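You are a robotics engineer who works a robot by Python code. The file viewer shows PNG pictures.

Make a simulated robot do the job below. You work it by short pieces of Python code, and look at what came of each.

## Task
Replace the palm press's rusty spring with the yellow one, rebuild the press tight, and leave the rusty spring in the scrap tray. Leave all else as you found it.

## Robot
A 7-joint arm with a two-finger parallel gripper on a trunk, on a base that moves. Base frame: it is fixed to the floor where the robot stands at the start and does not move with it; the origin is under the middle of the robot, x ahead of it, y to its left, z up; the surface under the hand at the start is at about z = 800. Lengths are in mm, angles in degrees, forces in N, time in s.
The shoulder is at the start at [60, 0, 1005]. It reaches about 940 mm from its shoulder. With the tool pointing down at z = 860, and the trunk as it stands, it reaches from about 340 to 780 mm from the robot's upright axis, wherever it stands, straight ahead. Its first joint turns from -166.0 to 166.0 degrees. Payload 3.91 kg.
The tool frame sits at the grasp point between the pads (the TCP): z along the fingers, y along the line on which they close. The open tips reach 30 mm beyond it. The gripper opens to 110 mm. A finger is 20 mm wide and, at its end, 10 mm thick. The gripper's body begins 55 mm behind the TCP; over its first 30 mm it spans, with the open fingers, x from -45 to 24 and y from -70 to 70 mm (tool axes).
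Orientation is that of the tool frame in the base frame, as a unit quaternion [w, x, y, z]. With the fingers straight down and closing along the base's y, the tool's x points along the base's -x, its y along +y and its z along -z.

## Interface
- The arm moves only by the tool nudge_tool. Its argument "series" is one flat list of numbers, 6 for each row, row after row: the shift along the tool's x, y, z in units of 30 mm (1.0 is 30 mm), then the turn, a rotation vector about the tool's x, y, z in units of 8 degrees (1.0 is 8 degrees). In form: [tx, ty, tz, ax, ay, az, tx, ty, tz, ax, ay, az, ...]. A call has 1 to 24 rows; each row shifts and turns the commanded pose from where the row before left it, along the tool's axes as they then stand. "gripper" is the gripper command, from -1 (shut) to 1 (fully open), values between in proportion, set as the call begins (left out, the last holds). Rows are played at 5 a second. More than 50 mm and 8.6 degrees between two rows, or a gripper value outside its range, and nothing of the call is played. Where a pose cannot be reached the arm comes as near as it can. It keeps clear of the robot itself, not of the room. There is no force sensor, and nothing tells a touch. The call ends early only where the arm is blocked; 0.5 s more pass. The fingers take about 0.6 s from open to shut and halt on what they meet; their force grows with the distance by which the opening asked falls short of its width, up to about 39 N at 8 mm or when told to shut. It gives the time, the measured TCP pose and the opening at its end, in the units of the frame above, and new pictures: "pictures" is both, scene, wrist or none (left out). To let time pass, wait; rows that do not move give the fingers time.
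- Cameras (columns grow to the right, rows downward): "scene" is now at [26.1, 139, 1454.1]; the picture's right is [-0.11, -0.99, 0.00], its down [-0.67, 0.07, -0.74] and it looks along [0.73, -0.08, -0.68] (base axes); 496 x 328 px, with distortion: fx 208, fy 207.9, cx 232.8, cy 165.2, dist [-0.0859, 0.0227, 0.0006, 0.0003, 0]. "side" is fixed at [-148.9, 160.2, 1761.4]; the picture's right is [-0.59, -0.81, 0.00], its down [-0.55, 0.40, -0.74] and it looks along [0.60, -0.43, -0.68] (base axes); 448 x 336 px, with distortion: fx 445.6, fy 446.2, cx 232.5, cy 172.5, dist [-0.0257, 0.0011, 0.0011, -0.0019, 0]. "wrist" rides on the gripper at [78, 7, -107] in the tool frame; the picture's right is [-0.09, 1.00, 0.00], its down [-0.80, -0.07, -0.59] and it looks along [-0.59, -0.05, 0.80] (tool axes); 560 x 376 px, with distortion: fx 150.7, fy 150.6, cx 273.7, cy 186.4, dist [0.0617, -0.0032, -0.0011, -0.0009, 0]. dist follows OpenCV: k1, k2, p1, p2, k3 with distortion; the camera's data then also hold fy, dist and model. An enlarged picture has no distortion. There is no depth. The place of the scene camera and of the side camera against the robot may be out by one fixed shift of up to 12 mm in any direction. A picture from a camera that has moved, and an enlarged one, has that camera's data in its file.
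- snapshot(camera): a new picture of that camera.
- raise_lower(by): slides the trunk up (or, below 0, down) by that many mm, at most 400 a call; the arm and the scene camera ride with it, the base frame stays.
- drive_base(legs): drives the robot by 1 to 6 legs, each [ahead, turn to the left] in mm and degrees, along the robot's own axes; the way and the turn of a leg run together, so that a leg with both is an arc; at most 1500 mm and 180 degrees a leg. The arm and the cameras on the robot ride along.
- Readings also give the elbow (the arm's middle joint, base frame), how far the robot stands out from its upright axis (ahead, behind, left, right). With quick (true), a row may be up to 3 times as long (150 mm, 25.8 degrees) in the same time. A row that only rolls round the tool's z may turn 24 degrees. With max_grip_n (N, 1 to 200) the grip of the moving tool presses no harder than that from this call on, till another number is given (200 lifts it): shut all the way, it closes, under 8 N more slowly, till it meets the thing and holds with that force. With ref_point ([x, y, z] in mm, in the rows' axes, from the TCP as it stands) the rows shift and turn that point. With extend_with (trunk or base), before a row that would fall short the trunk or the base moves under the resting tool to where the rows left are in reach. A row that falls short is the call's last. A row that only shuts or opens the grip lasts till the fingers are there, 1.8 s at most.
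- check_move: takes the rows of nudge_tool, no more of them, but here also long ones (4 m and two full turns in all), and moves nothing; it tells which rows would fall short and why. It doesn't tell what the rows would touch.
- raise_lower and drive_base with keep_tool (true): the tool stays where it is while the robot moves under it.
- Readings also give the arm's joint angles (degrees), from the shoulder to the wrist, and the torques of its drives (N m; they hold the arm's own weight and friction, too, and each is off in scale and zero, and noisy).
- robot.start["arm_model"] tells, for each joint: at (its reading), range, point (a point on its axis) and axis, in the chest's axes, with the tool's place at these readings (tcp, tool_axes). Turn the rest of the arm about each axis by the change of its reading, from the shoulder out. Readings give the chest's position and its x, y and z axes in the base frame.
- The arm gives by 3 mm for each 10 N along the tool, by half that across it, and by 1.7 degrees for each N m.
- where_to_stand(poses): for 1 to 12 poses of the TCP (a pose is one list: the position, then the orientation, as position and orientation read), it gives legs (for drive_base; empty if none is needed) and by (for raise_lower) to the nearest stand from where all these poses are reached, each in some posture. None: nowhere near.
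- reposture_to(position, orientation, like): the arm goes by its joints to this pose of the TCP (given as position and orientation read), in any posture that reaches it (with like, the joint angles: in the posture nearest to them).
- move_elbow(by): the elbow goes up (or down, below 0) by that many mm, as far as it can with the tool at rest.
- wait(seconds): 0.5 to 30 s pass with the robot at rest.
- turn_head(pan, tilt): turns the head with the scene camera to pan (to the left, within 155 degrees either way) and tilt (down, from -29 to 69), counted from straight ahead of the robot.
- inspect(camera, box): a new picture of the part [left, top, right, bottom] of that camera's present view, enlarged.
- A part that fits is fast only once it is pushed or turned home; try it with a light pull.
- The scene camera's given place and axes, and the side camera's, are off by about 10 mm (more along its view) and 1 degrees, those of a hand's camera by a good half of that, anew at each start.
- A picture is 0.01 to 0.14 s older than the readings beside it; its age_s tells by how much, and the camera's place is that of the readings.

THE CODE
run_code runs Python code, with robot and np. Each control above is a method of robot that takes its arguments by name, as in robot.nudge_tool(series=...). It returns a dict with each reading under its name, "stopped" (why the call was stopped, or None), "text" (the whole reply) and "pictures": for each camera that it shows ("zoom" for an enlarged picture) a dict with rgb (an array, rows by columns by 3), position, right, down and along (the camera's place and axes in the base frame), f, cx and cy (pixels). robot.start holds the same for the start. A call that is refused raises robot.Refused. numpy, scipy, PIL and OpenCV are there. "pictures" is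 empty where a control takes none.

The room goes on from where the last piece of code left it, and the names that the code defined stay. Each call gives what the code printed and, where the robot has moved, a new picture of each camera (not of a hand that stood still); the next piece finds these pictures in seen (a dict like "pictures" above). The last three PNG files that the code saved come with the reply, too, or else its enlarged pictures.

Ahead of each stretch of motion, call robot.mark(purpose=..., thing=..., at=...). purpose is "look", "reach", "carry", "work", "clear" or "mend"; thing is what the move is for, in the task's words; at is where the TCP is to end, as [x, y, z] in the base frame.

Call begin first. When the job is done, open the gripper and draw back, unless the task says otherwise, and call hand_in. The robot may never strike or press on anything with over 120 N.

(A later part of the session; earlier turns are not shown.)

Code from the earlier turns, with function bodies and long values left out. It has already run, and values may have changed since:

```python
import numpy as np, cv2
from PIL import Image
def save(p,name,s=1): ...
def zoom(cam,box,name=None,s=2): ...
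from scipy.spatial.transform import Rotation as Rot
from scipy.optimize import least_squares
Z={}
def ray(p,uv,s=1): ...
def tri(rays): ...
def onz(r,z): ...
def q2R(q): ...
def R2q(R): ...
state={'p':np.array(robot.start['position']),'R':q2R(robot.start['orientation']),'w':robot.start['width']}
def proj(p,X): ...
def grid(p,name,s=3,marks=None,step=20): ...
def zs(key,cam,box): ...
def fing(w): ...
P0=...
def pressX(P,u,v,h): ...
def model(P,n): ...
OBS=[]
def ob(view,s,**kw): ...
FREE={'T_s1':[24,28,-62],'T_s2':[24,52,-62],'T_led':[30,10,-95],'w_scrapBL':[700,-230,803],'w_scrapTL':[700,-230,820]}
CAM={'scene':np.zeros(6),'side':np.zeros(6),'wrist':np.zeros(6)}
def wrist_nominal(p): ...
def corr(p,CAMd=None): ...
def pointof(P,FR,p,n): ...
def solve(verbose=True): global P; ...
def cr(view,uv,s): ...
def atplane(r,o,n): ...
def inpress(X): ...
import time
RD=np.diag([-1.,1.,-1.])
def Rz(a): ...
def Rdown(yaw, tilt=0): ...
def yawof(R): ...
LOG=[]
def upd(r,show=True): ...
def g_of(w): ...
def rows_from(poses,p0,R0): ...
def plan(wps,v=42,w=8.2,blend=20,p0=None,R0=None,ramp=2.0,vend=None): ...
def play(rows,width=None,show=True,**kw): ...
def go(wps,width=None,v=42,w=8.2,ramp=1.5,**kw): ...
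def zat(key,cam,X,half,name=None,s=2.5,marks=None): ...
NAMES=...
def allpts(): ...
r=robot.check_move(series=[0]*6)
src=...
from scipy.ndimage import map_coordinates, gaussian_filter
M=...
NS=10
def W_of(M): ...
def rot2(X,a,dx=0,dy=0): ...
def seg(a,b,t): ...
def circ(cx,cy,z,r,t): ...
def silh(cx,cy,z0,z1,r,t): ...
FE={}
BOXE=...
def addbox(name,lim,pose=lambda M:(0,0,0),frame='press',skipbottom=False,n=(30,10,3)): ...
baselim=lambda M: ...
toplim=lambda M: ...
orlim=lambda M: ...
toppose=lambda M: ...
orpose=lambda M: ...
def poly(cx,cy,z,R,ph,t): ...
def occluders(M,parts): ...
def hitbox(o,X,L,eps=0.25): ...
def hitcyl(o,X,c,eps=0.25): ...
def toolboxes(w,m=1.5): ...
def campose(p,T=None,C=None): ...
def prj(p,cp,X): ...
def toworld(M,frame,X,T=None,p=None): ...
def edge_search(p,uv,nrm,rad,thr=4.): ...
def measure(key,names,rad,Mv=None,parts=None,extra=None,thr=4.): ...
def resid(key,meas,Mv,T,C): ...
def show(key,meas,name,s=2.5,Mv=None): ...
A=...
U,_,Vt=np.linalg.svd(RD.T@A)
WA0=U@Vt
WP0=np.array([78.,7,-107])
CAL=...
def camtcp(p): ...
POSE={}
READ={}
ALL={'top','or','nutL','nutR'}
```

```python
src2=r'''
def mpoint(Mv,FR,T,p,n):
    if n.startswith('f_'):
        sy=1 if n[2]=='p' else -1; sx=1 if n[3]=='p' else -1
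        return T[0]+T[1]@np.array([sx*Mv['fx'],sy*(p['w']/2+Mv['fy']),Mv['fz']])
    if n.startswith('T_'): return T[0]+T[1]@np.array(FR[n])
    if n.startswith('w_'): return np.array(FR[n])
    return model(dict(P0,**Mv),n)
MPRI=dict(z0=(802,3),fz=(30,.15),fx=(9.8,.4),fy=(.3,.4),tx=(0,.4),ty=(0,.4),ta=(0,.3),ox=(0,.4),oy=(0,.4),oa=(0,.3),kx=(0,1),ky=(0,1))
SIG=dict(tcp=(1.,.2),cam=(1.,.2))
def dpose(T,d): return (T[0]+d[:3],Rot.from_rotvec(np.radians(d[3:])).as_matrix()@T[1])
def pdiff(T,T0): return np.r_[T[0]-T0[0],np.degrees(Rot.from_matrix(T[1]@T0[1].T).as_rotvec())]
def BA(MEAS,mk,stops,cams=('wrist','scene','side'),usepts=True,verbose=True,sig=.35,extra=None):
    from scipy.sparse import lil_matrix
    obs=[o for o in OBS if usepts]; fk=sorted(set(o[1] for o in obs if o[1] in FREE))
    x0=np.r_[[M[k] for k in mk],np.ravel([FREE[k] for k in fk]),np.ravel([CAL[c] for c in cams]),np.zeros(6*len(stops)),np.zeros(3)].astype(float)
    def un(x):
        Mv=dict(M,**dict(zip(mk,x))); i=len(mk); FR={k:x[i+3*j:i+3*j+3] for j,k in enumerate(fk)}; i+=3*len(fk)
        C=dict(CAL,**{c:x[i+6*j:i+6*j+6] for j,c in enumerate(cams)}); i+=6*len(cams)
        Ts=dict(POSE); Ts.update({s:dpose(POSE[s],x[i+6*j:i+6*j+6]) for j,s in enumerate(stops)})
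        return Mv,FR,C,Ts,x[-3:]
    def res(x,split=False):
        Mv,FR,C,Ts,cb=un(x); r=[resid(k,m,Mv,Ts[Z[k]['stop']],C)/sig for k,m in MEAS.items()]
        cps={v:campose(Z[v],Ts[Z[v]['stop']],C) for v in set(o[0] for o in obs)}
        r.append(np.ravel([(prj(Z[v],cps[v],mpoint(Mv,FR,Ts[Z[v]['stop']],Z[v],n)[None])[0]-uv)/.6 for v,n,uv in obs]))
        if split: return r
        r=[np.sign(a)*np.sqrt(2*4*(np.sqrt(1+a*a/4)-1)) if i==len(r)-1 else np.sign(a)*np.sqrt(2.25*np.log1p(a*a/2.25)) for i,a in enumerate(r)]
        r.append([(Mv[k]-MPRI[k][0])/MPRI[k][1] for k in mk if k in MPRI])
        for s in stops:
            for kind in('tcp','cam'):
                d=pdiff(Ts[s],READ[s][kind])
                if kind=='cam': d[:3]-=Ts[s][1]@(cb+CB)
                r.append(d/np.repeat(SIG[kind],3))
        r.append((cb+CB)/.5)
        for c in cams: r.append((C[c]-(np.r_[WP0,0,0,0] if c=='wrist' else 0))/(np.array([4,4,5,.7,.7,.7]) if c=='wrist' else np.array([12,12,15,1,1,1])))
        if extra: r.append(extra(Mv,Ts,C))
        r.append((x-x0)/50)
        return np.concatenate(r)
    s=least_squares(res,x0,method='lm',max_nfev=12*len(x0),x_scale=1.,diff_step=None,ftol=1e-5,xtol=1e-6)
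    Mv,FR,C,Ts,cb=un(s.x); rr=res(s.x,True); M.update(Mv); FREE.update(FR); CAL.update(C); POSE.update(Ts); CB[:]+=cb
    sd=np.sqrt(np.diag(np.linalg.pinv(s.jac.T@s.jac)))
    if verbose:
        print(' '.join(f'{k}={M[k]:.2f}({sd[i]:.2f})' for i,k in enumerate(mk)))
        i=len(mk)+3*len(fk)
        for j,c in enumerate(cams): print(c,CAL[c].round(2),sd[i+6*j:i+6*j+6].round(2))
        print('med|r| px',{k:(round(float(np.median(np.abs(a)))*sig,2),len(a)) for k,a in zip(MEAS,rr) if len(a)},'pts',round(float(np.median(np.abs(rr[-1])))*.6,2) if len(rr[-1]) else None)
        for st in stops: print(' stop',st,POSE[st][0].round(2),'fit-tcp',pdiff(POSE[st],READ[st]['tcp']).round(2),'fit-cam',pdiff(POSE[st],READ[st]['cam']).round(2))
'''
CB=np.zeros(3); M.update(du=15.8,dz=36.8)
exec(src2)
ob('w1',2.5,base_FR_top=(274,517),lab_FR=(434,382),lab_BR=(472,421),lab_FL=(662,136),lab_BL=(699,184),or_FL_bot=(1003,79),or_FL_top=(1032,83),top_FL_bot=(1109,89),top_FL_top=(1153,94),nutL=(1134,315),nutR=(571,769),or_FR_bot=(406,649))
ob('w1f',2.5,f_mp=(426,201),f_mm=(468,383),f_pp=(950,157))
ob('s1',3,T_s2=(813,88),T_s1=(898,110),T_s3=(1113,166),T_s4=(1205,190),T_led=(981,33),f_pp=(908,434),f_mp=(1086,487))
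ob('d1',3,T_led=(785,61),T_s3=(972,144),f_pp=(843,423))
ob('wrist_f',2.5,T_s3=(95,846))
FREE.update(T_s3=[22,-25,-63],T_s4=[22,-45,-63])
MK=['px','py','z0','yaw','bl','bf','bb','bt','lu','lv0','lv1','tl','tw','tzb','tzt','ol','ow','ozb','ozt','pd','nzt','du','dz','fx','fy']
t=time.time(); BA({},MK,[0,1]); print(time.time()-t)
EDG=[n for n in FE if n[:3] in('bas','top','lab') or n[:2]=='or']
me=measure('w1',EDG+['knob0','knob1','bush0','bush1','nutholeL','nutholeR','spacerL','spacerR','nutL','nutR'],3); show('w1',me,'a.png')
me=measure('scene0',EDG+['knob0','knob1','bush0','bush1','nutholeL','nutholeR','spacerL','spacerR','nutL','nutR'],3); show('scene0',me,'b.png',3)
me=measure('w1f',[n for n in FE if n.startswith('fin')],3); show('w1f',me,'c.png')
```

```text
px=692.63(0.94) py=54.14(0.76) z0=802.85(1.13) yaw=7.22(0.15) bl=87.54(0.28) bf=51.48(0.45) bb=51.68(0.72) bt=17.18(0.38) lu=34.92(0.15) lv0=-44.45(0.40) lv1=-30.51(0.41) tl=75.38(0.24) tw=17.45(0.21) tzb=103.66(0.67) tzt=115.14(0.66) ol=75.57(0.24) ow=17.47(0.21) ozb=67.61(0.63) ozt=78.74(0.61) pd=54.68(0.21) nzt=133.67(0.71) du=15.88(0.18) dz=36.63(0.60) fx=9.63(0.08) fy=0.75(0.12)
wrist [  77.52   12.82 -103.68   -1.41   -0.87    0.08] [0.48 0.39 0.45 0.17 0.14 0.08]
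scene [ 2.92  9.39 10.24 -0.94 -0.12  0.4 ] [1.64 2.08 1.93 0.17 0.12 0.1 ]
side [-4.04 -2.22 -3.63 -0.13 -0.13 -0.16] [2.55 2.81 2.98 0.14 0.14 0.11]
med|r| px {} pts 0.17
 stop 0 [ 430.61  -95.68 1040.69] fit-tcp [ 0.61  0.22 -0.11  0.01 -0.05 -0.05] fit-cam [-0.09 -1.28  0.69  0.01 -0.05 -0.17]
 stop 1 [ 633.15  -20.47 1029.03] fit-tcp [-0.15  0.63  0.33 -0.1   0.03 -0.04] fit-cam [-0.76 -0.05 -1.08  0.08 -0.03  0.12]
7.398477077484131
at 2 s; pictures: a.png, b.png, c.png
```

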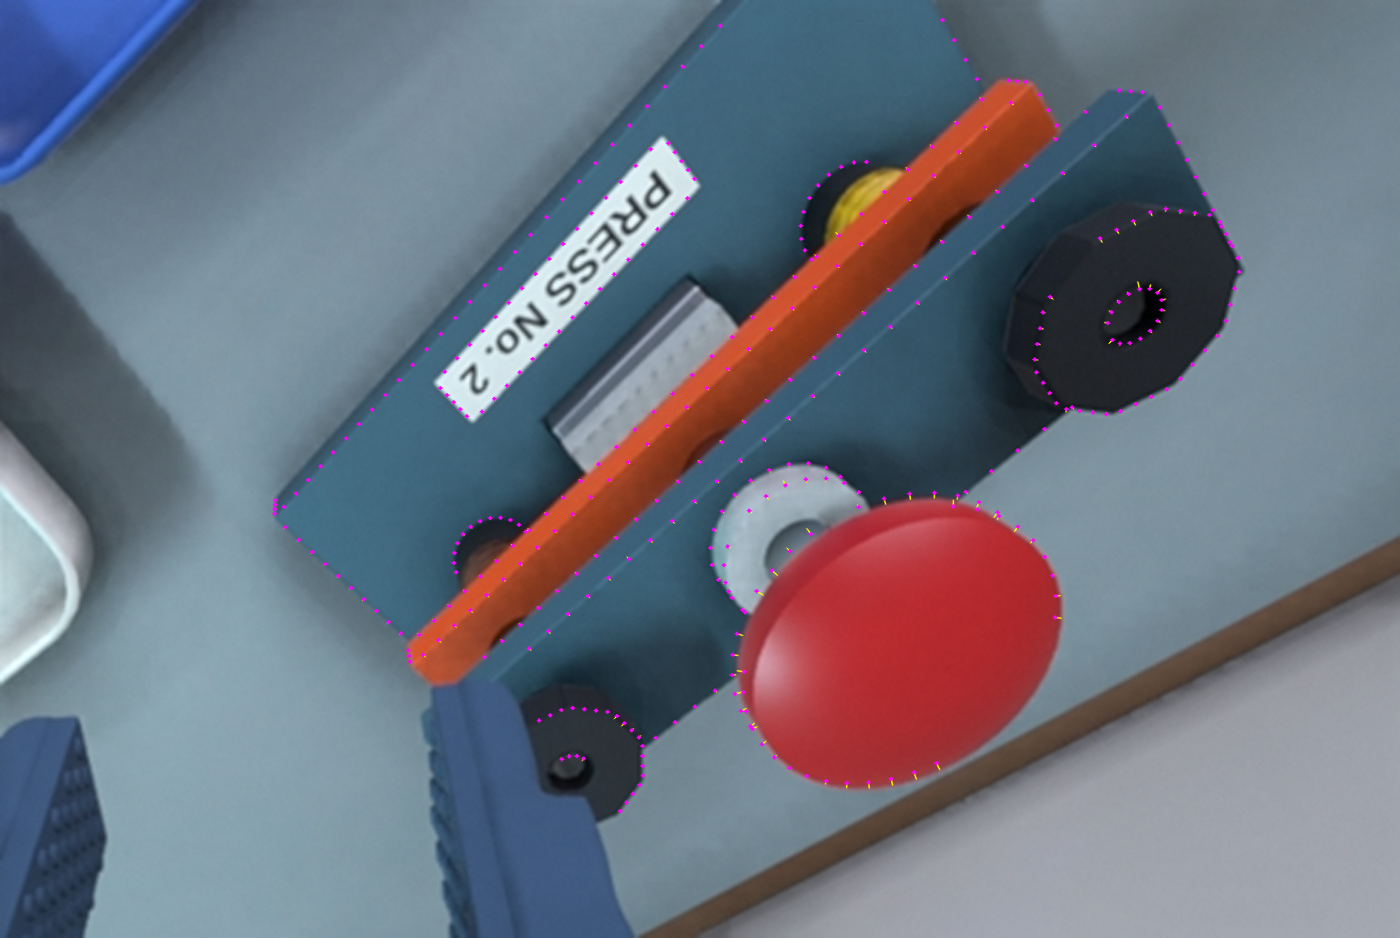

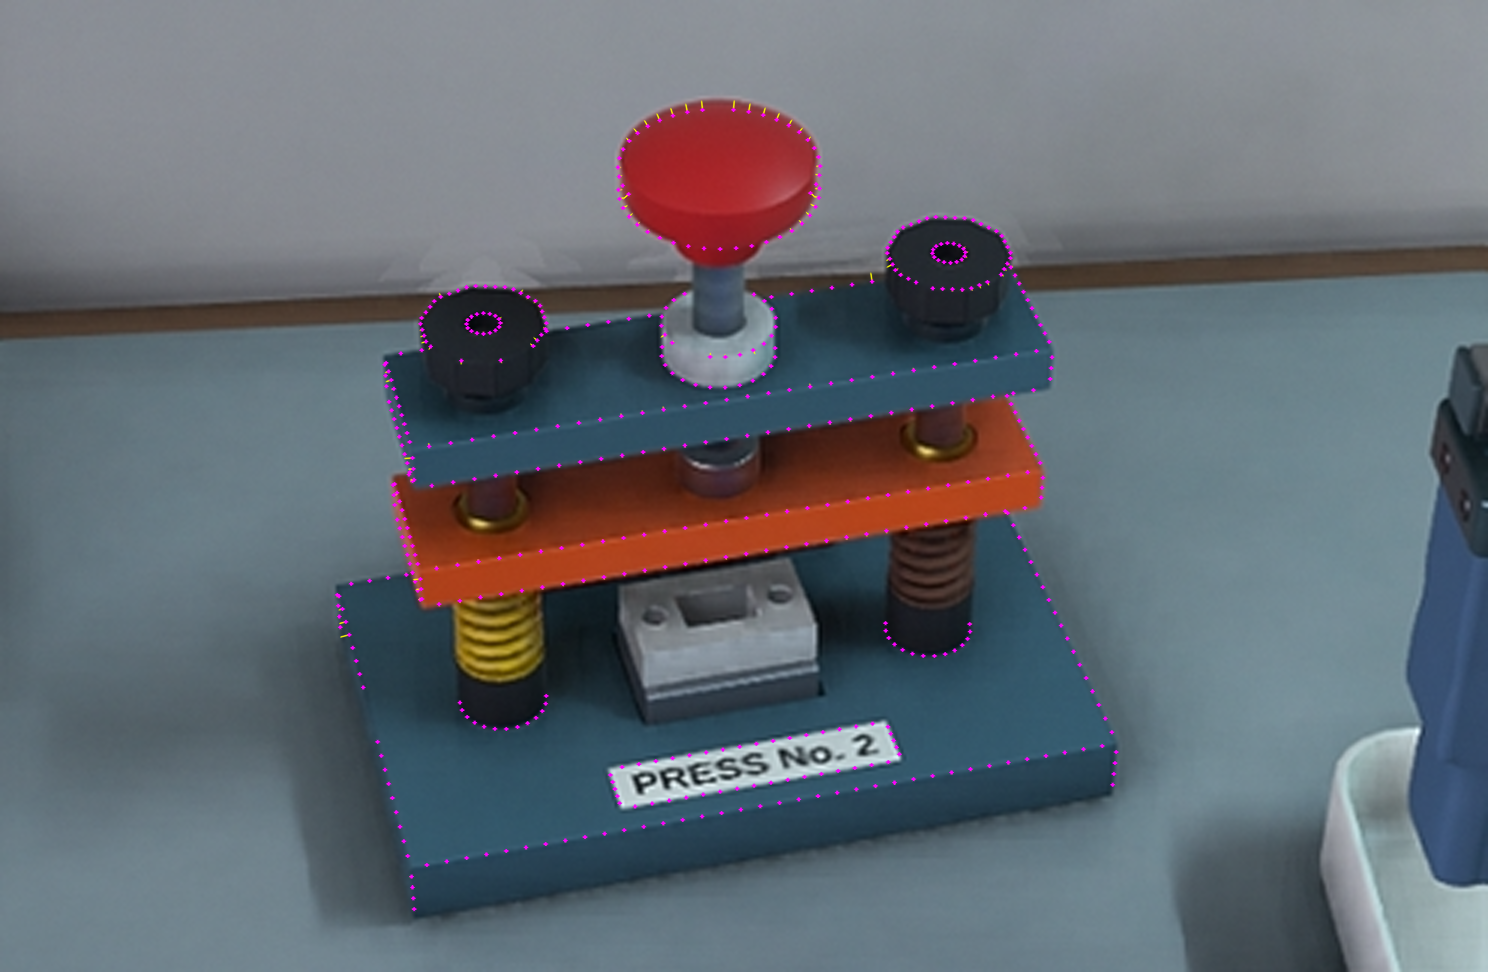

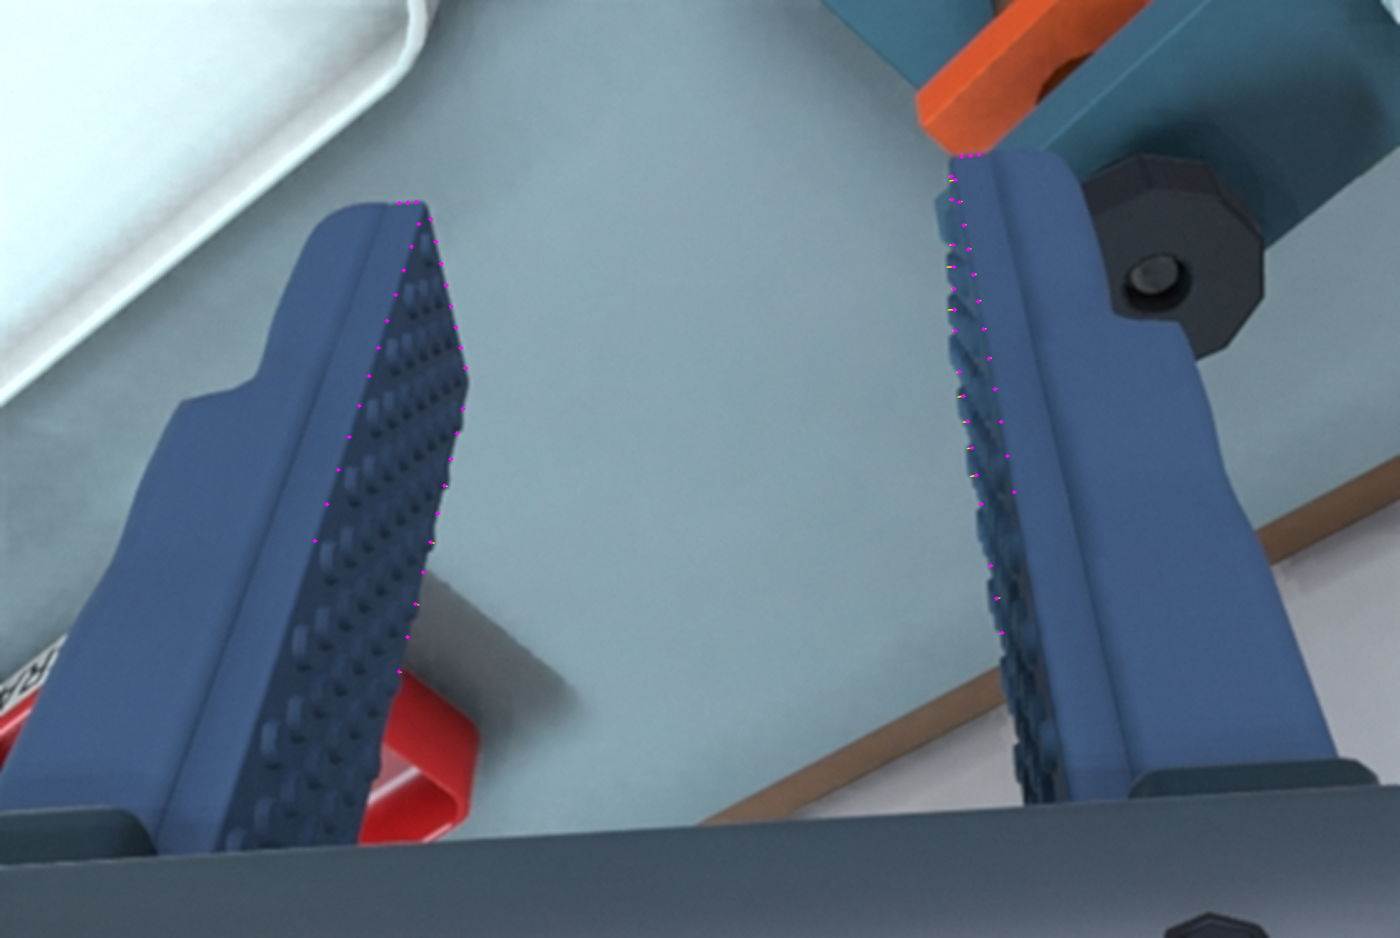

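```python
FIN=['finFp','finFm','finTm','finEp','finEm']
RND=['knob0','bush0','nutholeL','nutholeR','spacerL','spacerR','nutL','nutR']
MK2=[k for k in MK]+['nR','nh','aL','aR','spr','bur','tx','ty','ta','ox','oy','oa','kr','kz0','kx','ky']
def meas_all(keys,rad): return {k:measure(k,EDG+RND+(FIN if Z[k]['cam']=='wrist' else []),rad) for k in keys}
KEYS=['scene0','side0','wrist_f','w1','w1f','s1','d1']
MEAS=meas_all(KEYS,2.5); t=time.time(); BA(MEAS,MK2,[0,1]); print(time.time()-t)
stop=1
CMD=[(np.array([635.,-18,1030]),Rdown(-35))]
def cur(): return POSE[stop]
def newstop(parts,rows=None):
    global stop
    prev=stop; stop+=1; f=robot.snapshot(camera='wrist')['pictures']['wrist']
    READ[stop]=dict(tcp=(state['p'].copy(),state['R'].copy()),cam=camtcp(f))
    a,b=READ[stop]['tcp'],READ[stop]['cam']; b=(b[0]+b[1]@CB,b[1])
    POSE[stop]=dpose(a,pdiff(b,a)/2); state['parts']=set(parts)
def apply_rows(T,rows):
    p,R=T
    for r in np.array(rows).reshape(-1,6): p=p+R@r[:3]*30; R=R@Rot.from_rotvec(np.radians(r[3:]*8)).as_matrix()
    return p,R
def run(rows,width=None,**kw):
    r=play(rows,width,**kw); CMD.append(apply_rows(CMD[-1],rows)); exp=apply_rows(cur(),rows); newstop(state.get('parts',ALL))
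    state['exp']=exp; print('   stop',stop,'rows',len(np.array(rows).reshape(-1,6)),'read-expected',pdiff(POSE[stop],exp).round(2),'read-cmd',pdiff(POSE[stop],CMD[-1]).round(2)); return r
def go(wps,width=None,v=42,w=8.2,ramp=1.5,**kw):
    T=cur(); poses=plan(wps,v,w,p0=T[0],R0=T[1],ramp=ramp); return run(rows_from(poses,*T),width,**kw)
_zs=zs
def zs(key,cam,box):
    p=_zs(key,cam,box); p['stop']=stop; p['parts']=set(state.get('parts',ALL)); p['held']=list(state.get('held',[])); CAM['scene']=CAL['scene'];CAM['side']=CAL['side']
    CAM['wrist']=np.r_[WA0.T@(CAL['wrist'][:3]-WP0),CAL['wrist'][3:]]; return p
def PW(x,y,z): o,R=W_of(M); return o+R@np.array([x,y,z],float)
print(PW(0,-M['pd'],M['nzt']))
yaw0=M['yaw']+M['aR']-144
go([(PW(0,-M['pd'],207),Rdown(yaw0))],width=35)
zat('w2','wrist',PW(0,-10,90),100); zat('w2f','wrist',PW(0,-M['pd'],170),55)
zat('s2','scene',PW(0,-20,150),48); zat('d2','side',PW(0,-20,150),60)
for k,n in(('w2','a.png'),('w2f','b.png'),('s2','c.png')): show(k,meas_all([k],5)[k],n)
```

```text
px=693.29(0.75) py=53.73(0.63) z0=802.89(0.93) yaw=7.12(0.10) bl=87.71(0.18) bf=52.02(0.12) bb=51.88(0.17) bt=16.88(0.29) lu=34.99(0.08) lv0=-44.78(0.11) lv1=-30.49(0.09) tl=75.48(0.15) tw=17.35(0.04) tzb=102.42(0.37) tzt=114.86(0.39) ol=75.54(0.15) ow=17.32(0.08) ozb=66.40(0.33) ozt=78.75(0.34) pd=54.84(0.11) nzt=132.86(0.41) du=15.86(0.18) dz=36.00(0.39) fx=9.63(0.06) fy=0.74(0.03) nR=14.47(0.04) nh=4.13(0.03) aL=0.23(0.48) aR=0.51(0.57) spr=10.71(0.05) bur=13.02(0.04) tx=-0.07(0.06) ty=0.07(0.03) ta=-0.00(0.03) ox=-0.21(0.09) oy=0.16(0.03) oa=-0.04(0.03) kr=21.35(0.08) kz0=160.56(0.49) kx=-0.49(0.17) ky=0.10(0.06)
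wrist [  77.     12.89 -103.44   -1.32   -0.94    0.13] [0.18 0.11 0.2  0.08 0.05 0.03]
scene [ 2.89  9.31 11.27 -0.94 -0.09  0.43] [1.16 0.83 1.3  0.05 0.08 0.07]
side [-4.77 -1.75 -0.86 -0.12 -0.12 -0.14] [1.48 1.04 1.91 0.04 0.08 0.07]
med|r| px {'scene0': (0.15, 502), 'side0': (0.1, 487), 'wrist_f': (0.21, 94), 'w1': (0.21, 394), 'w1f': (0.24, 90), 's1': (0.16, 474), 'd1': (0.13, 412)} pts 0.27
 stop 0 [ 430.8   -95.66 1040.6 ] fit-tcp [ 0.8   0.24 -0.2   0.04 -0.12  0.03] fit-cam [ 0.1  -1.26  0.6   0.04 -0.12 -0.08]
 stop 1 [ 632.96  -20.49 1029.14] fit-tcp [-0.34  0.61  0.44 -0.11 -0.08 -0.13] fit-cam [-0.95 -0.08 -0.98  0.08 -0.14  0.03]
66.04848146438599
[700.08075357  -0.680447   935.75154474]
t 5.2 p [ 702.2    2.  1010.5] yaw -136.46 zax [-0.47 -0.06] w 35.0 stop None 
   q [-10.1, 45.8, -20.6, 57.2, 14.7, 79.7, 129.0] tau [-0.29, -22.07, -0.21, -7.65, -0.09, -0.01, 0.05] chest [1.3, -0.3, 1005.1]
   stop 2 rows 14 read-expected [ 1.97  3.31 -0.04 -0.08  0.5  -0.09] read-cmd [-0.08  1.13 -0.62  0.14  0.32  0.12]
at 5 s; pictures: scene, wrist, side, a.png, b.png, c.png
```

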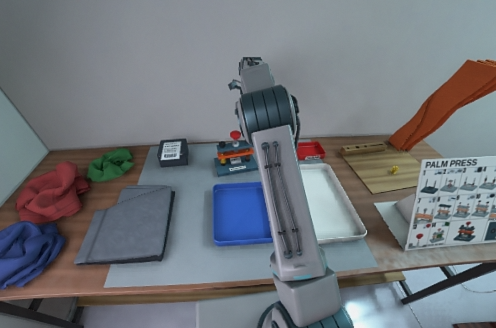

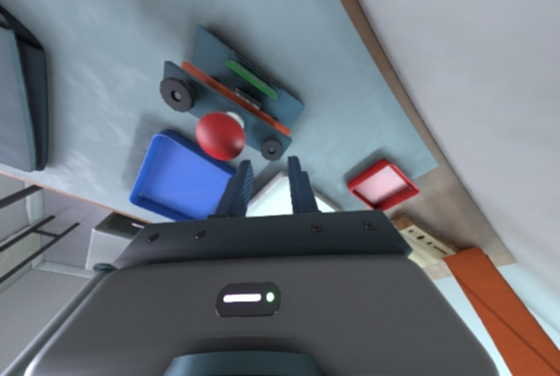

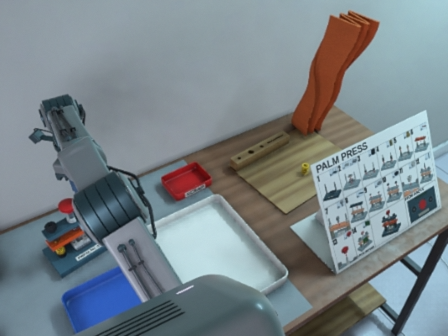

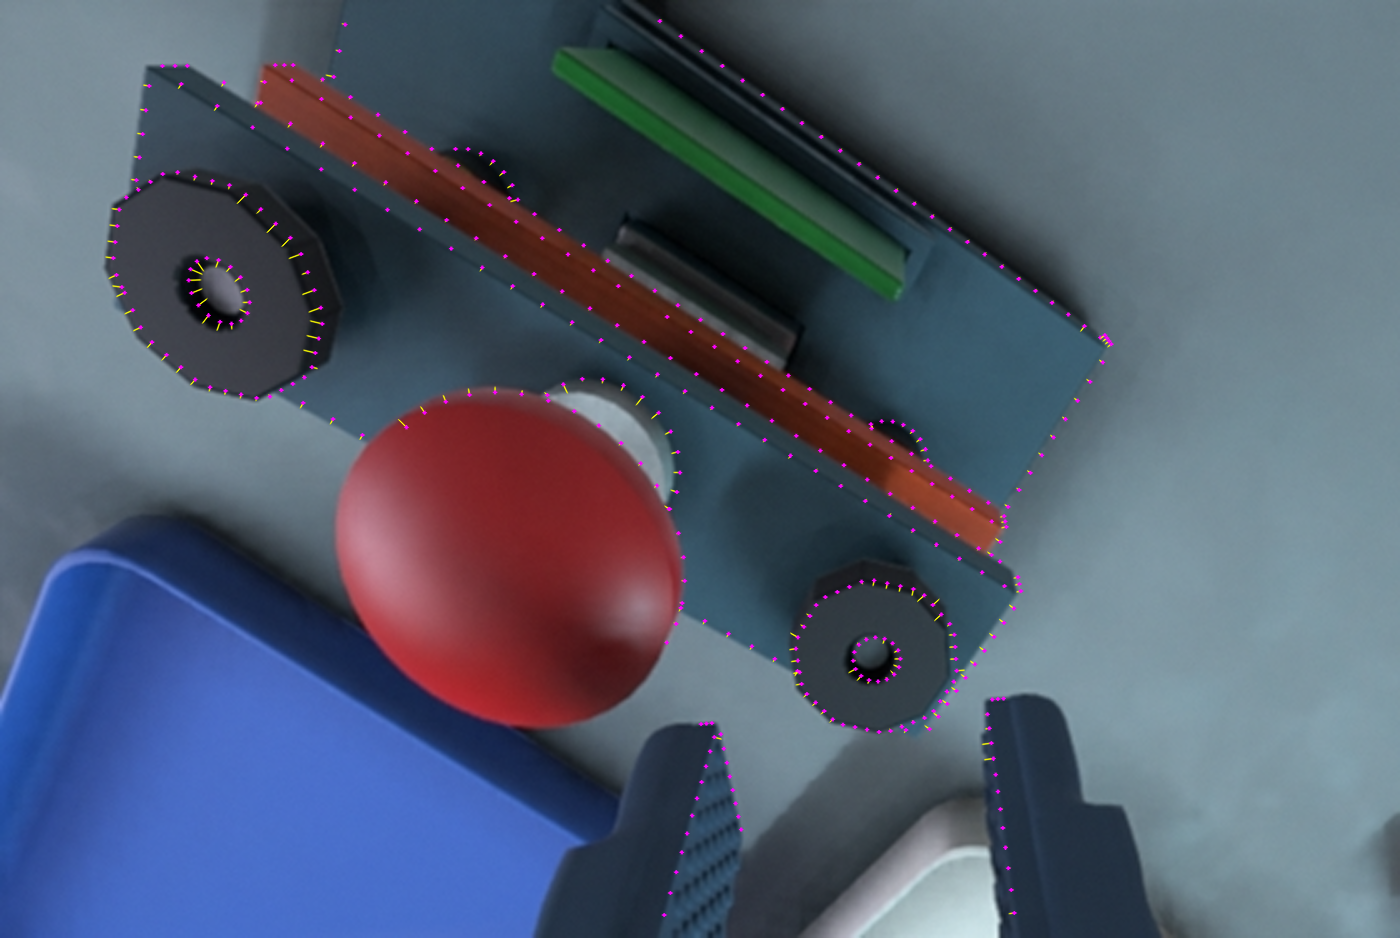

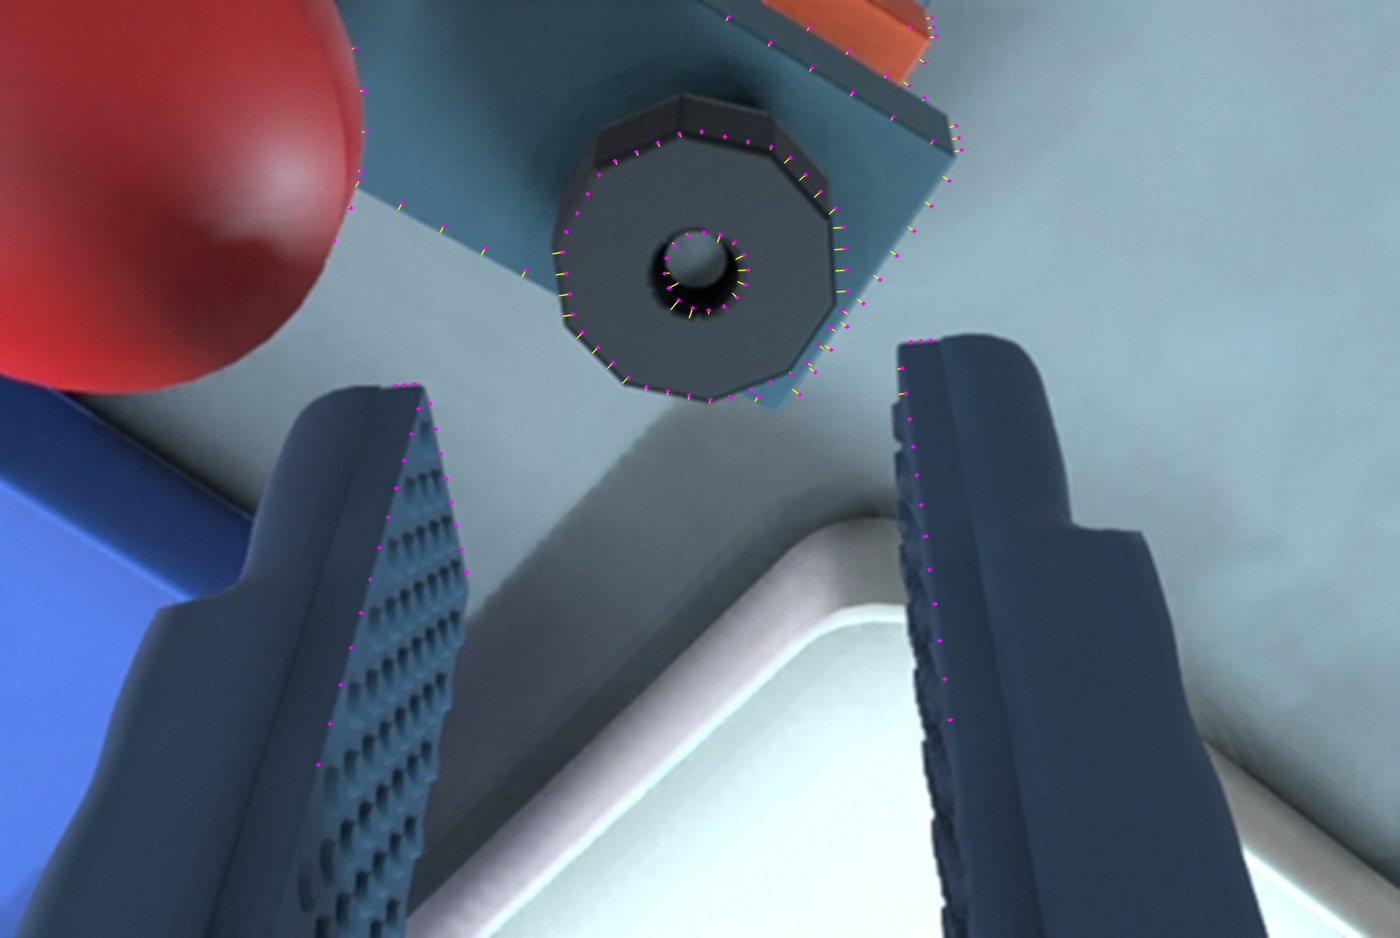

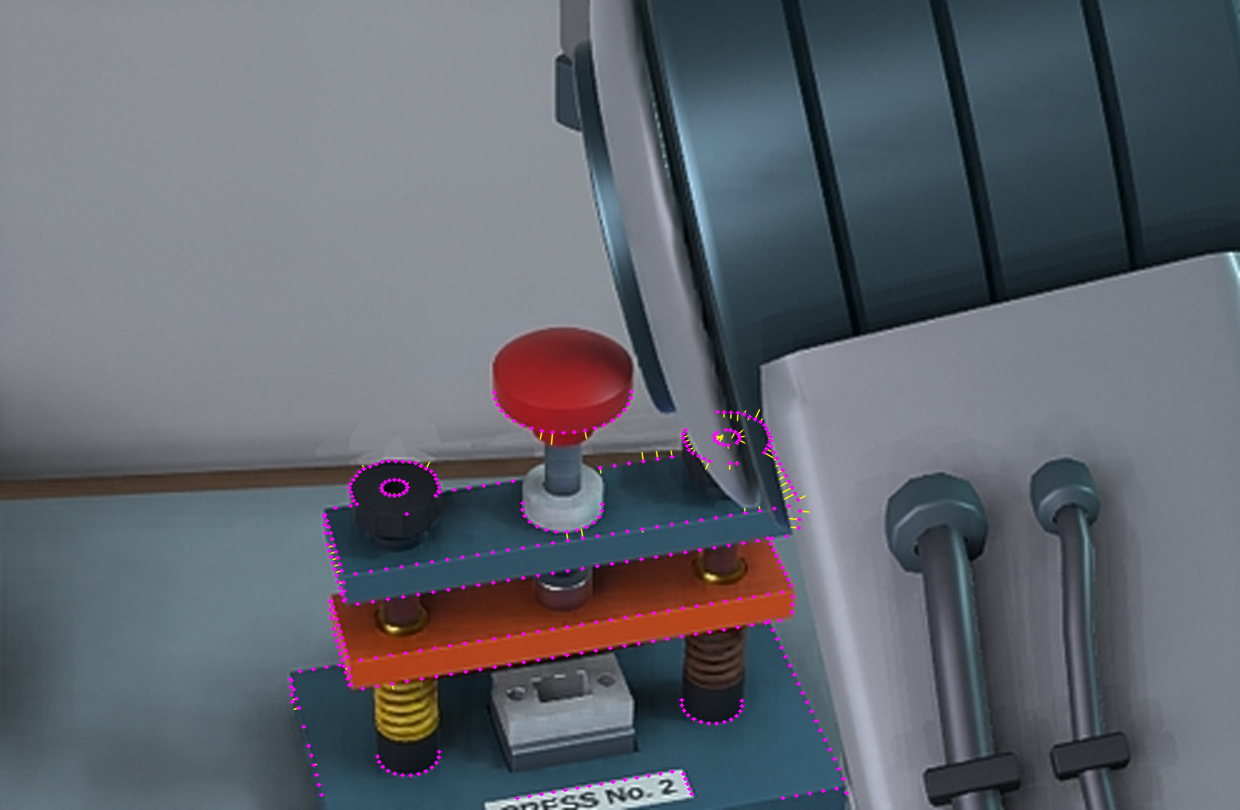

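```python
def fitpose(keys,names=None,rads=(6,3,1.8),Mv=None,verbose=True,sig=.35,extra=None):
    st=Z[keys[0]]['stop']; names=names or TRK(Z[keys[0]]['parts']); Mv=Mv or M
    for rad in rads:
        me={k:measure(k,names,rad*Z[k]['f']/450,Mv,extra=extra) for k in keys}; T0=POSE[st]
        def res(x):
            T=dpose(T0,x); a=np.concatenate([resid(k,m,Mv,T,CAL) for k,m in me.items()])/sig
            c=max(1.5,rad/2); r=[np.sign(a)*np.sqrt(c*c*np.log1p(a*a/c/c))*.5]
            for kind in('tcp','cam'):
                d=pdiff(T,READ[st][kind])
                if kind=='cam': d[:3]-=T[1]@CB
                r.append(d/np.repeat(SIG[kind],3))
            return np.concatenate(r)
        s=least_squares(res,np.zeros(6),method='lm'); POSE[st]=dpose(T0,s.x)
    a=np.concatenate([resid(k,m,Mv,POSE[st],CAL) for k,m in me.items()]); sd=np.sqrt(np.diag(np.linalg.inv(s.jac.T@s.jac)))
    if verbose:
        T=POSE[st]; o,R=W_of(M)
        print('fit',T[0].round(2),'inpress',(R.T@(T[0]-o)).round(2),'yaw %.2f'%yawof(T[1]),'zax',np.degrees(T[1][:2,2]).round(2),'| med %.2f n %d'%(np.median(np.abs(a)),len(a)),'sd',sd.round(2))
        print('    -tcp',pdiff(T,READ[st]['tcp']).round(2),'-cam',pdiff(T,READ[st]['cam']).round(2),'-cmd',pdiff(T,CMD[-1]).round(2) if st==stop else '')
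    return me
def TRK(parts):
    n=[k for k in FE if k[:3] in('bas','lab')]+['spacerL','spacerR']
    if 'top' in parts: n+=[k for k in FE if k[:3]=='top']+['bush0']
    if 'or' in parts: n+=[k for k in FE if k[:2]=='or']
    return n
fitpose(['w2','w2f'])
RND=['knob0','bush0','spacerL','spacerR','nutL','nutR']
KEYS=['scene0','side0','wrist_f','w1','w1f','w2','w2f']
MEAS=meas_all(KEYS,2.5); t=time.time(); BA(MEAS,[k for k in MK2 if k!='nh'],[0,1,2]); print(time.time()-t)
def wray(key,uv,s=2.5):
    p=Z[key]; o,A=campose(p); u=(uv[0]+.5)/s-.5; v=(uv[1]+.5)/s-.5; d=A@np.array([(u-p['cx'])/p['f'],(v-p['cy'])/p['f'],1]); return o,d/np.linalg.norm(d)
def toP(X): o,R=W_of(M); return (np.array(X)-o)@R
for v in (34,36,38,40):
    print(v,[toP(atplane(wray('w2',uv),PW(v,0,0),Rz(M['yaw'])[:,0])).round(1) for uv in [(561,48),(904,286),(612,46),(907,252)]],[toP(atplane(wray('w2',uv),PW(v-4,0,0),Rz(M['yaw'])[:,0])).round(1) for uv in [(551,67),(897,300)]])
zat('w2g','wrist',PW(36,0,50),48,'a.png')
show('w2f',MEAS['w2f'],'b.png')
```

```text
fit [ 703.11    1.95 1010.04] inpress [  3.34 -52.61 207.15] yaw -136.53 zax [-0.87 -0.13] | med 0.34 n 251 sd [0.12 0.18 0.16 0.08 0.05 0.04]
    -tcp [ 0.91 -0.05 -0.46 -0.06  0.4  -0.07] -cam [ 1.08 -1.02  0.77 -0.03  0.33 -0.06] -cmd [ 0.99  0.45 -0.43  0.09  0.69  0.05]
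px=693.22(0.50) py=54.18(0.46) z0=803.29(0.78) yaw=7.11(0.08) bl=87.74(0.15) bf=51.75(0.10) bb=52.61(0.11) bt=16.85(0.29) lu=35.00(0.07) lv0=-44.53(0.10) lv1=-30.22(0.08) tl=75.45(0.13) tw=17.51(0.04) tzb=102.55(0.35) tzt=114.98(0.36) ol=75.54(0.13) ow=17.51(0.05) ozb=66.47(0.32) ozt=78.76(0.33) pd=54.86(0.10) nzt=132.91(0.38) du=15.86(0.18) dz=36.34(0.39) fx=9.65(0.06) fy=0.83(0.02) nR=14.52(0.03) aL=0.20(0.38) aR=-0.07(0.31) spr=10.51(0.05) bur=13.03(0.04) tx=0.03(0.02) ty=0.04(0.02) ta=0.01(0.02) ox=0.11(0.03) oy=0.12(0.03) oa=-0.03(0.02) kr=21.68(0.06) kz0=160.70(0.43) kx=-0.04(0.05) ky=0.02(0.04)
wrist [  77.41   12.88 -103.52   -1.44   -0.93    0.17] [0.16 0.09 0.18 0.07 0.04 0.03]
scene [ 3.02 11.45 10.61 -0.77 -0.13  0.46] [1.04 0.78 1.22 0.05 0.07 0.06]
side [-2.8   0.59 -1.4  -0.02 -0.22 -0.05] [1.33 1.   1.74 0.04 0.07 0.06]
med|r| px {'scene0': (0.14, 470), 'side0': (0.12, 456), 'wrist_f': (0.2, 91), 'w1': (0.22, 382), 'w1f': (0.2, 86), 'w2': (0.27, 357), 'w2f': (0.18, 115)} pts 0.26
 stop 0 [ 430.44  -95.46 1040.2 ] fit-tcp [ 0.44  0.44 -0.6   0.07 -0.16  0.07] fit-cam [-0.26 -1.06  0.2   0.07 -0.16 -0.04]
 stop 1 [ 632.64  -20.3  1029.33] fit-tcp [-0.66  0.8   0.63 -0.01 -0.14 -0.1 ] fit-cam [-1.27  0.12 -0.79  0.17 -0.21  0.06]
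 stop 2 [ 702.82    2.41 1010.21] fit-tcp [ 0.62  0.41 -0.29 -0.06  0.11 -0.02] fit-cam [ 0.79 -0.55  0.95 -0.02  0.04 -0.02]
48.56309413909912
34 [array([ 34. ,  52.4, -11.8]), array([ 34. , -40.8,  -8.6]), array([ 34. ,  53.5, -72.9]), array([ 34. , -41.7, -73.2])] [array([30. , 52.3, -8.1]), array([ 30. , -41.1, -11.3])]
36 [array([36. , 48.9,  4.2]), array([ 36. , -39.6,   7.3]), array([ 36. ,  50. , -53.8]), array([ 36. , -40.5, -54.1])] [array([32. , 49.2,  6.3]), array([ 32. , -40. ,   3.2])]
38 [array([38. , 45.4, 20.2]), array([ 38. , -38.4,  23.2]), array([ 38. ,  46.5, -34.7]), array([ 38. , -39.2, -35. ])] [array([34. , 46.1, 20.7]), array([ 34. , -38.9,  17.8])]
40 [array([40. , 42. , 36.3]), array([ 40. , -37.2,  39. ]), array([ 40. ,  43. , -15.6]), array([ 40. , -38. , -15.9])] [array([36. , 42.9, 35.1]), array([ 36. , -37.8,  32.3])]
at 5 s; pictures: a.png, b.png
```

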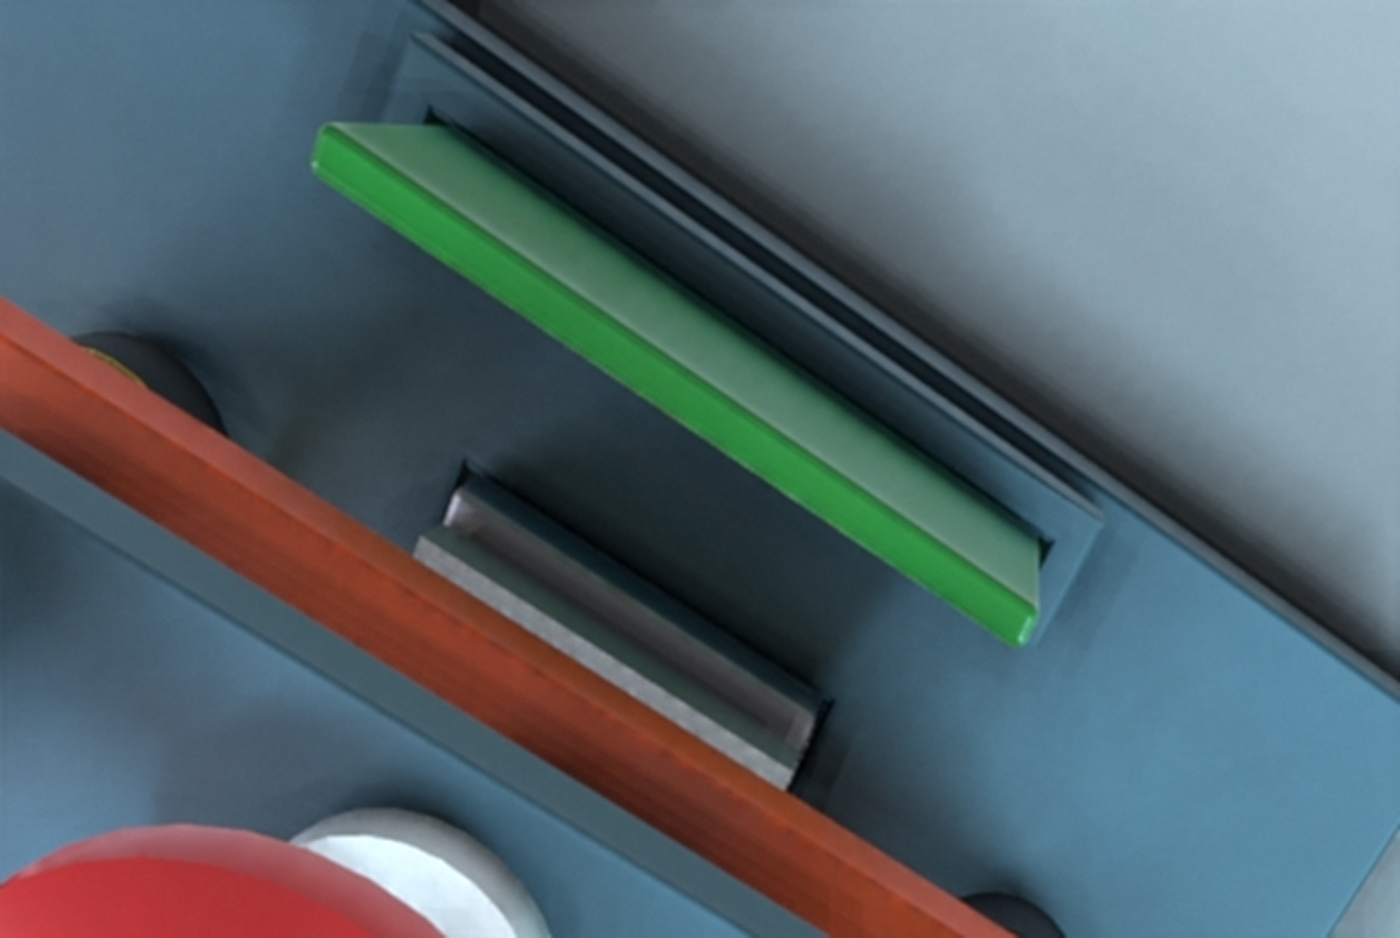

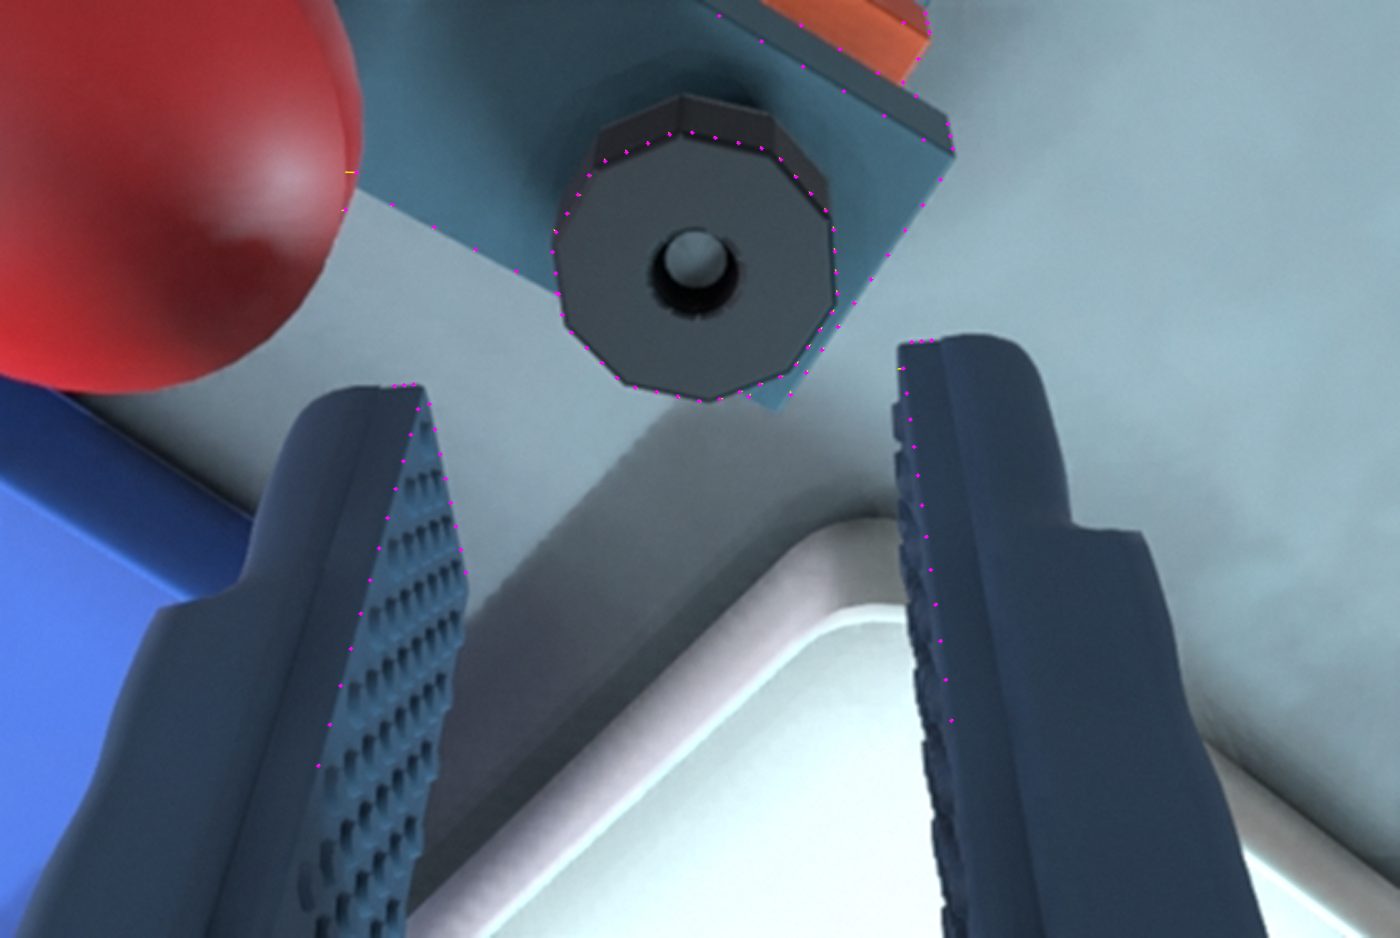

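```python
def goc(wps,width=None,v=42,w=8.2,ramp=1.5,**kw):
    """rows from the commanded pose to absolute targets"""
    T=CMD[-1]; poses=plan(wps,v,w,p0=T[0],R0=T[1],ramp=ramp); return run(rows_from(poses,*T),width,**kw)
def look(tag,X=None,half=100,X2=None,half2=50,names=None,img=True,extra=None):
    X=PW(0,0,90) if X is None else X; T=cur(); X2=T[0]+T[1]@np.array([0,0,28]) if X2 is None else X2
    zat(tag,'wrist',X,half); zat(tag+'f','wrist',X2,half2)
    me=fitpose([tag,tag+'f'],names=names,extra=extra)
    if img: show(tag,me[tag],'a.png',2); grid(Z[tag+'f'],'b.png',2)
    return me
yaw0=M['yaw']+M['aR']-144
goc([(PW(0,-M['pd'],190),Rdown(yaw0)),(PW(0,-M['pd'],150),None,16)],width=34)
look('w3',PW(0,-10,90),120);
```

```text
t 6.7 p [699.5   1.3 953.8] yaw -136.93 zax [-0.11 -0.04] w 34.0 stop None 
   q [-10.6, 47.1, -20.3, 64.3, 15.4, 71.2, 128.3] tau [-0.1, -22.59, -0.33, -7.37, -0.05, -0.01, 0.06] chest [1.0, -0.4, 1005.1]
   stop 3 rows 5 read-expected [-0.34  0.17  1.21 -0.19 -0.27 -0.08] read-cmd [-0.05  1.18  0.97 -0.09  0.13  0.02]
fit [700.07   0.64 953.82] inpress [  0.17 -53.98 150.52] yaw -137.01 zax [-0.29 -0.04] | med 0.34 n 233 sd [0.08 0.08 0.13 0.05 0.05 0.04]
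    -tcp [ 0.57 -0.66  0.02 -0.    0.19 -0.08] -cam [-0.27  0.3  -0.85  0.09  0.15 -0.05] -cmd [ 0.06  0.89  0.52 -0.04  0.29 -0.05]
at 7 s; pictures: scene, wrist, side, a.png, b.png
```

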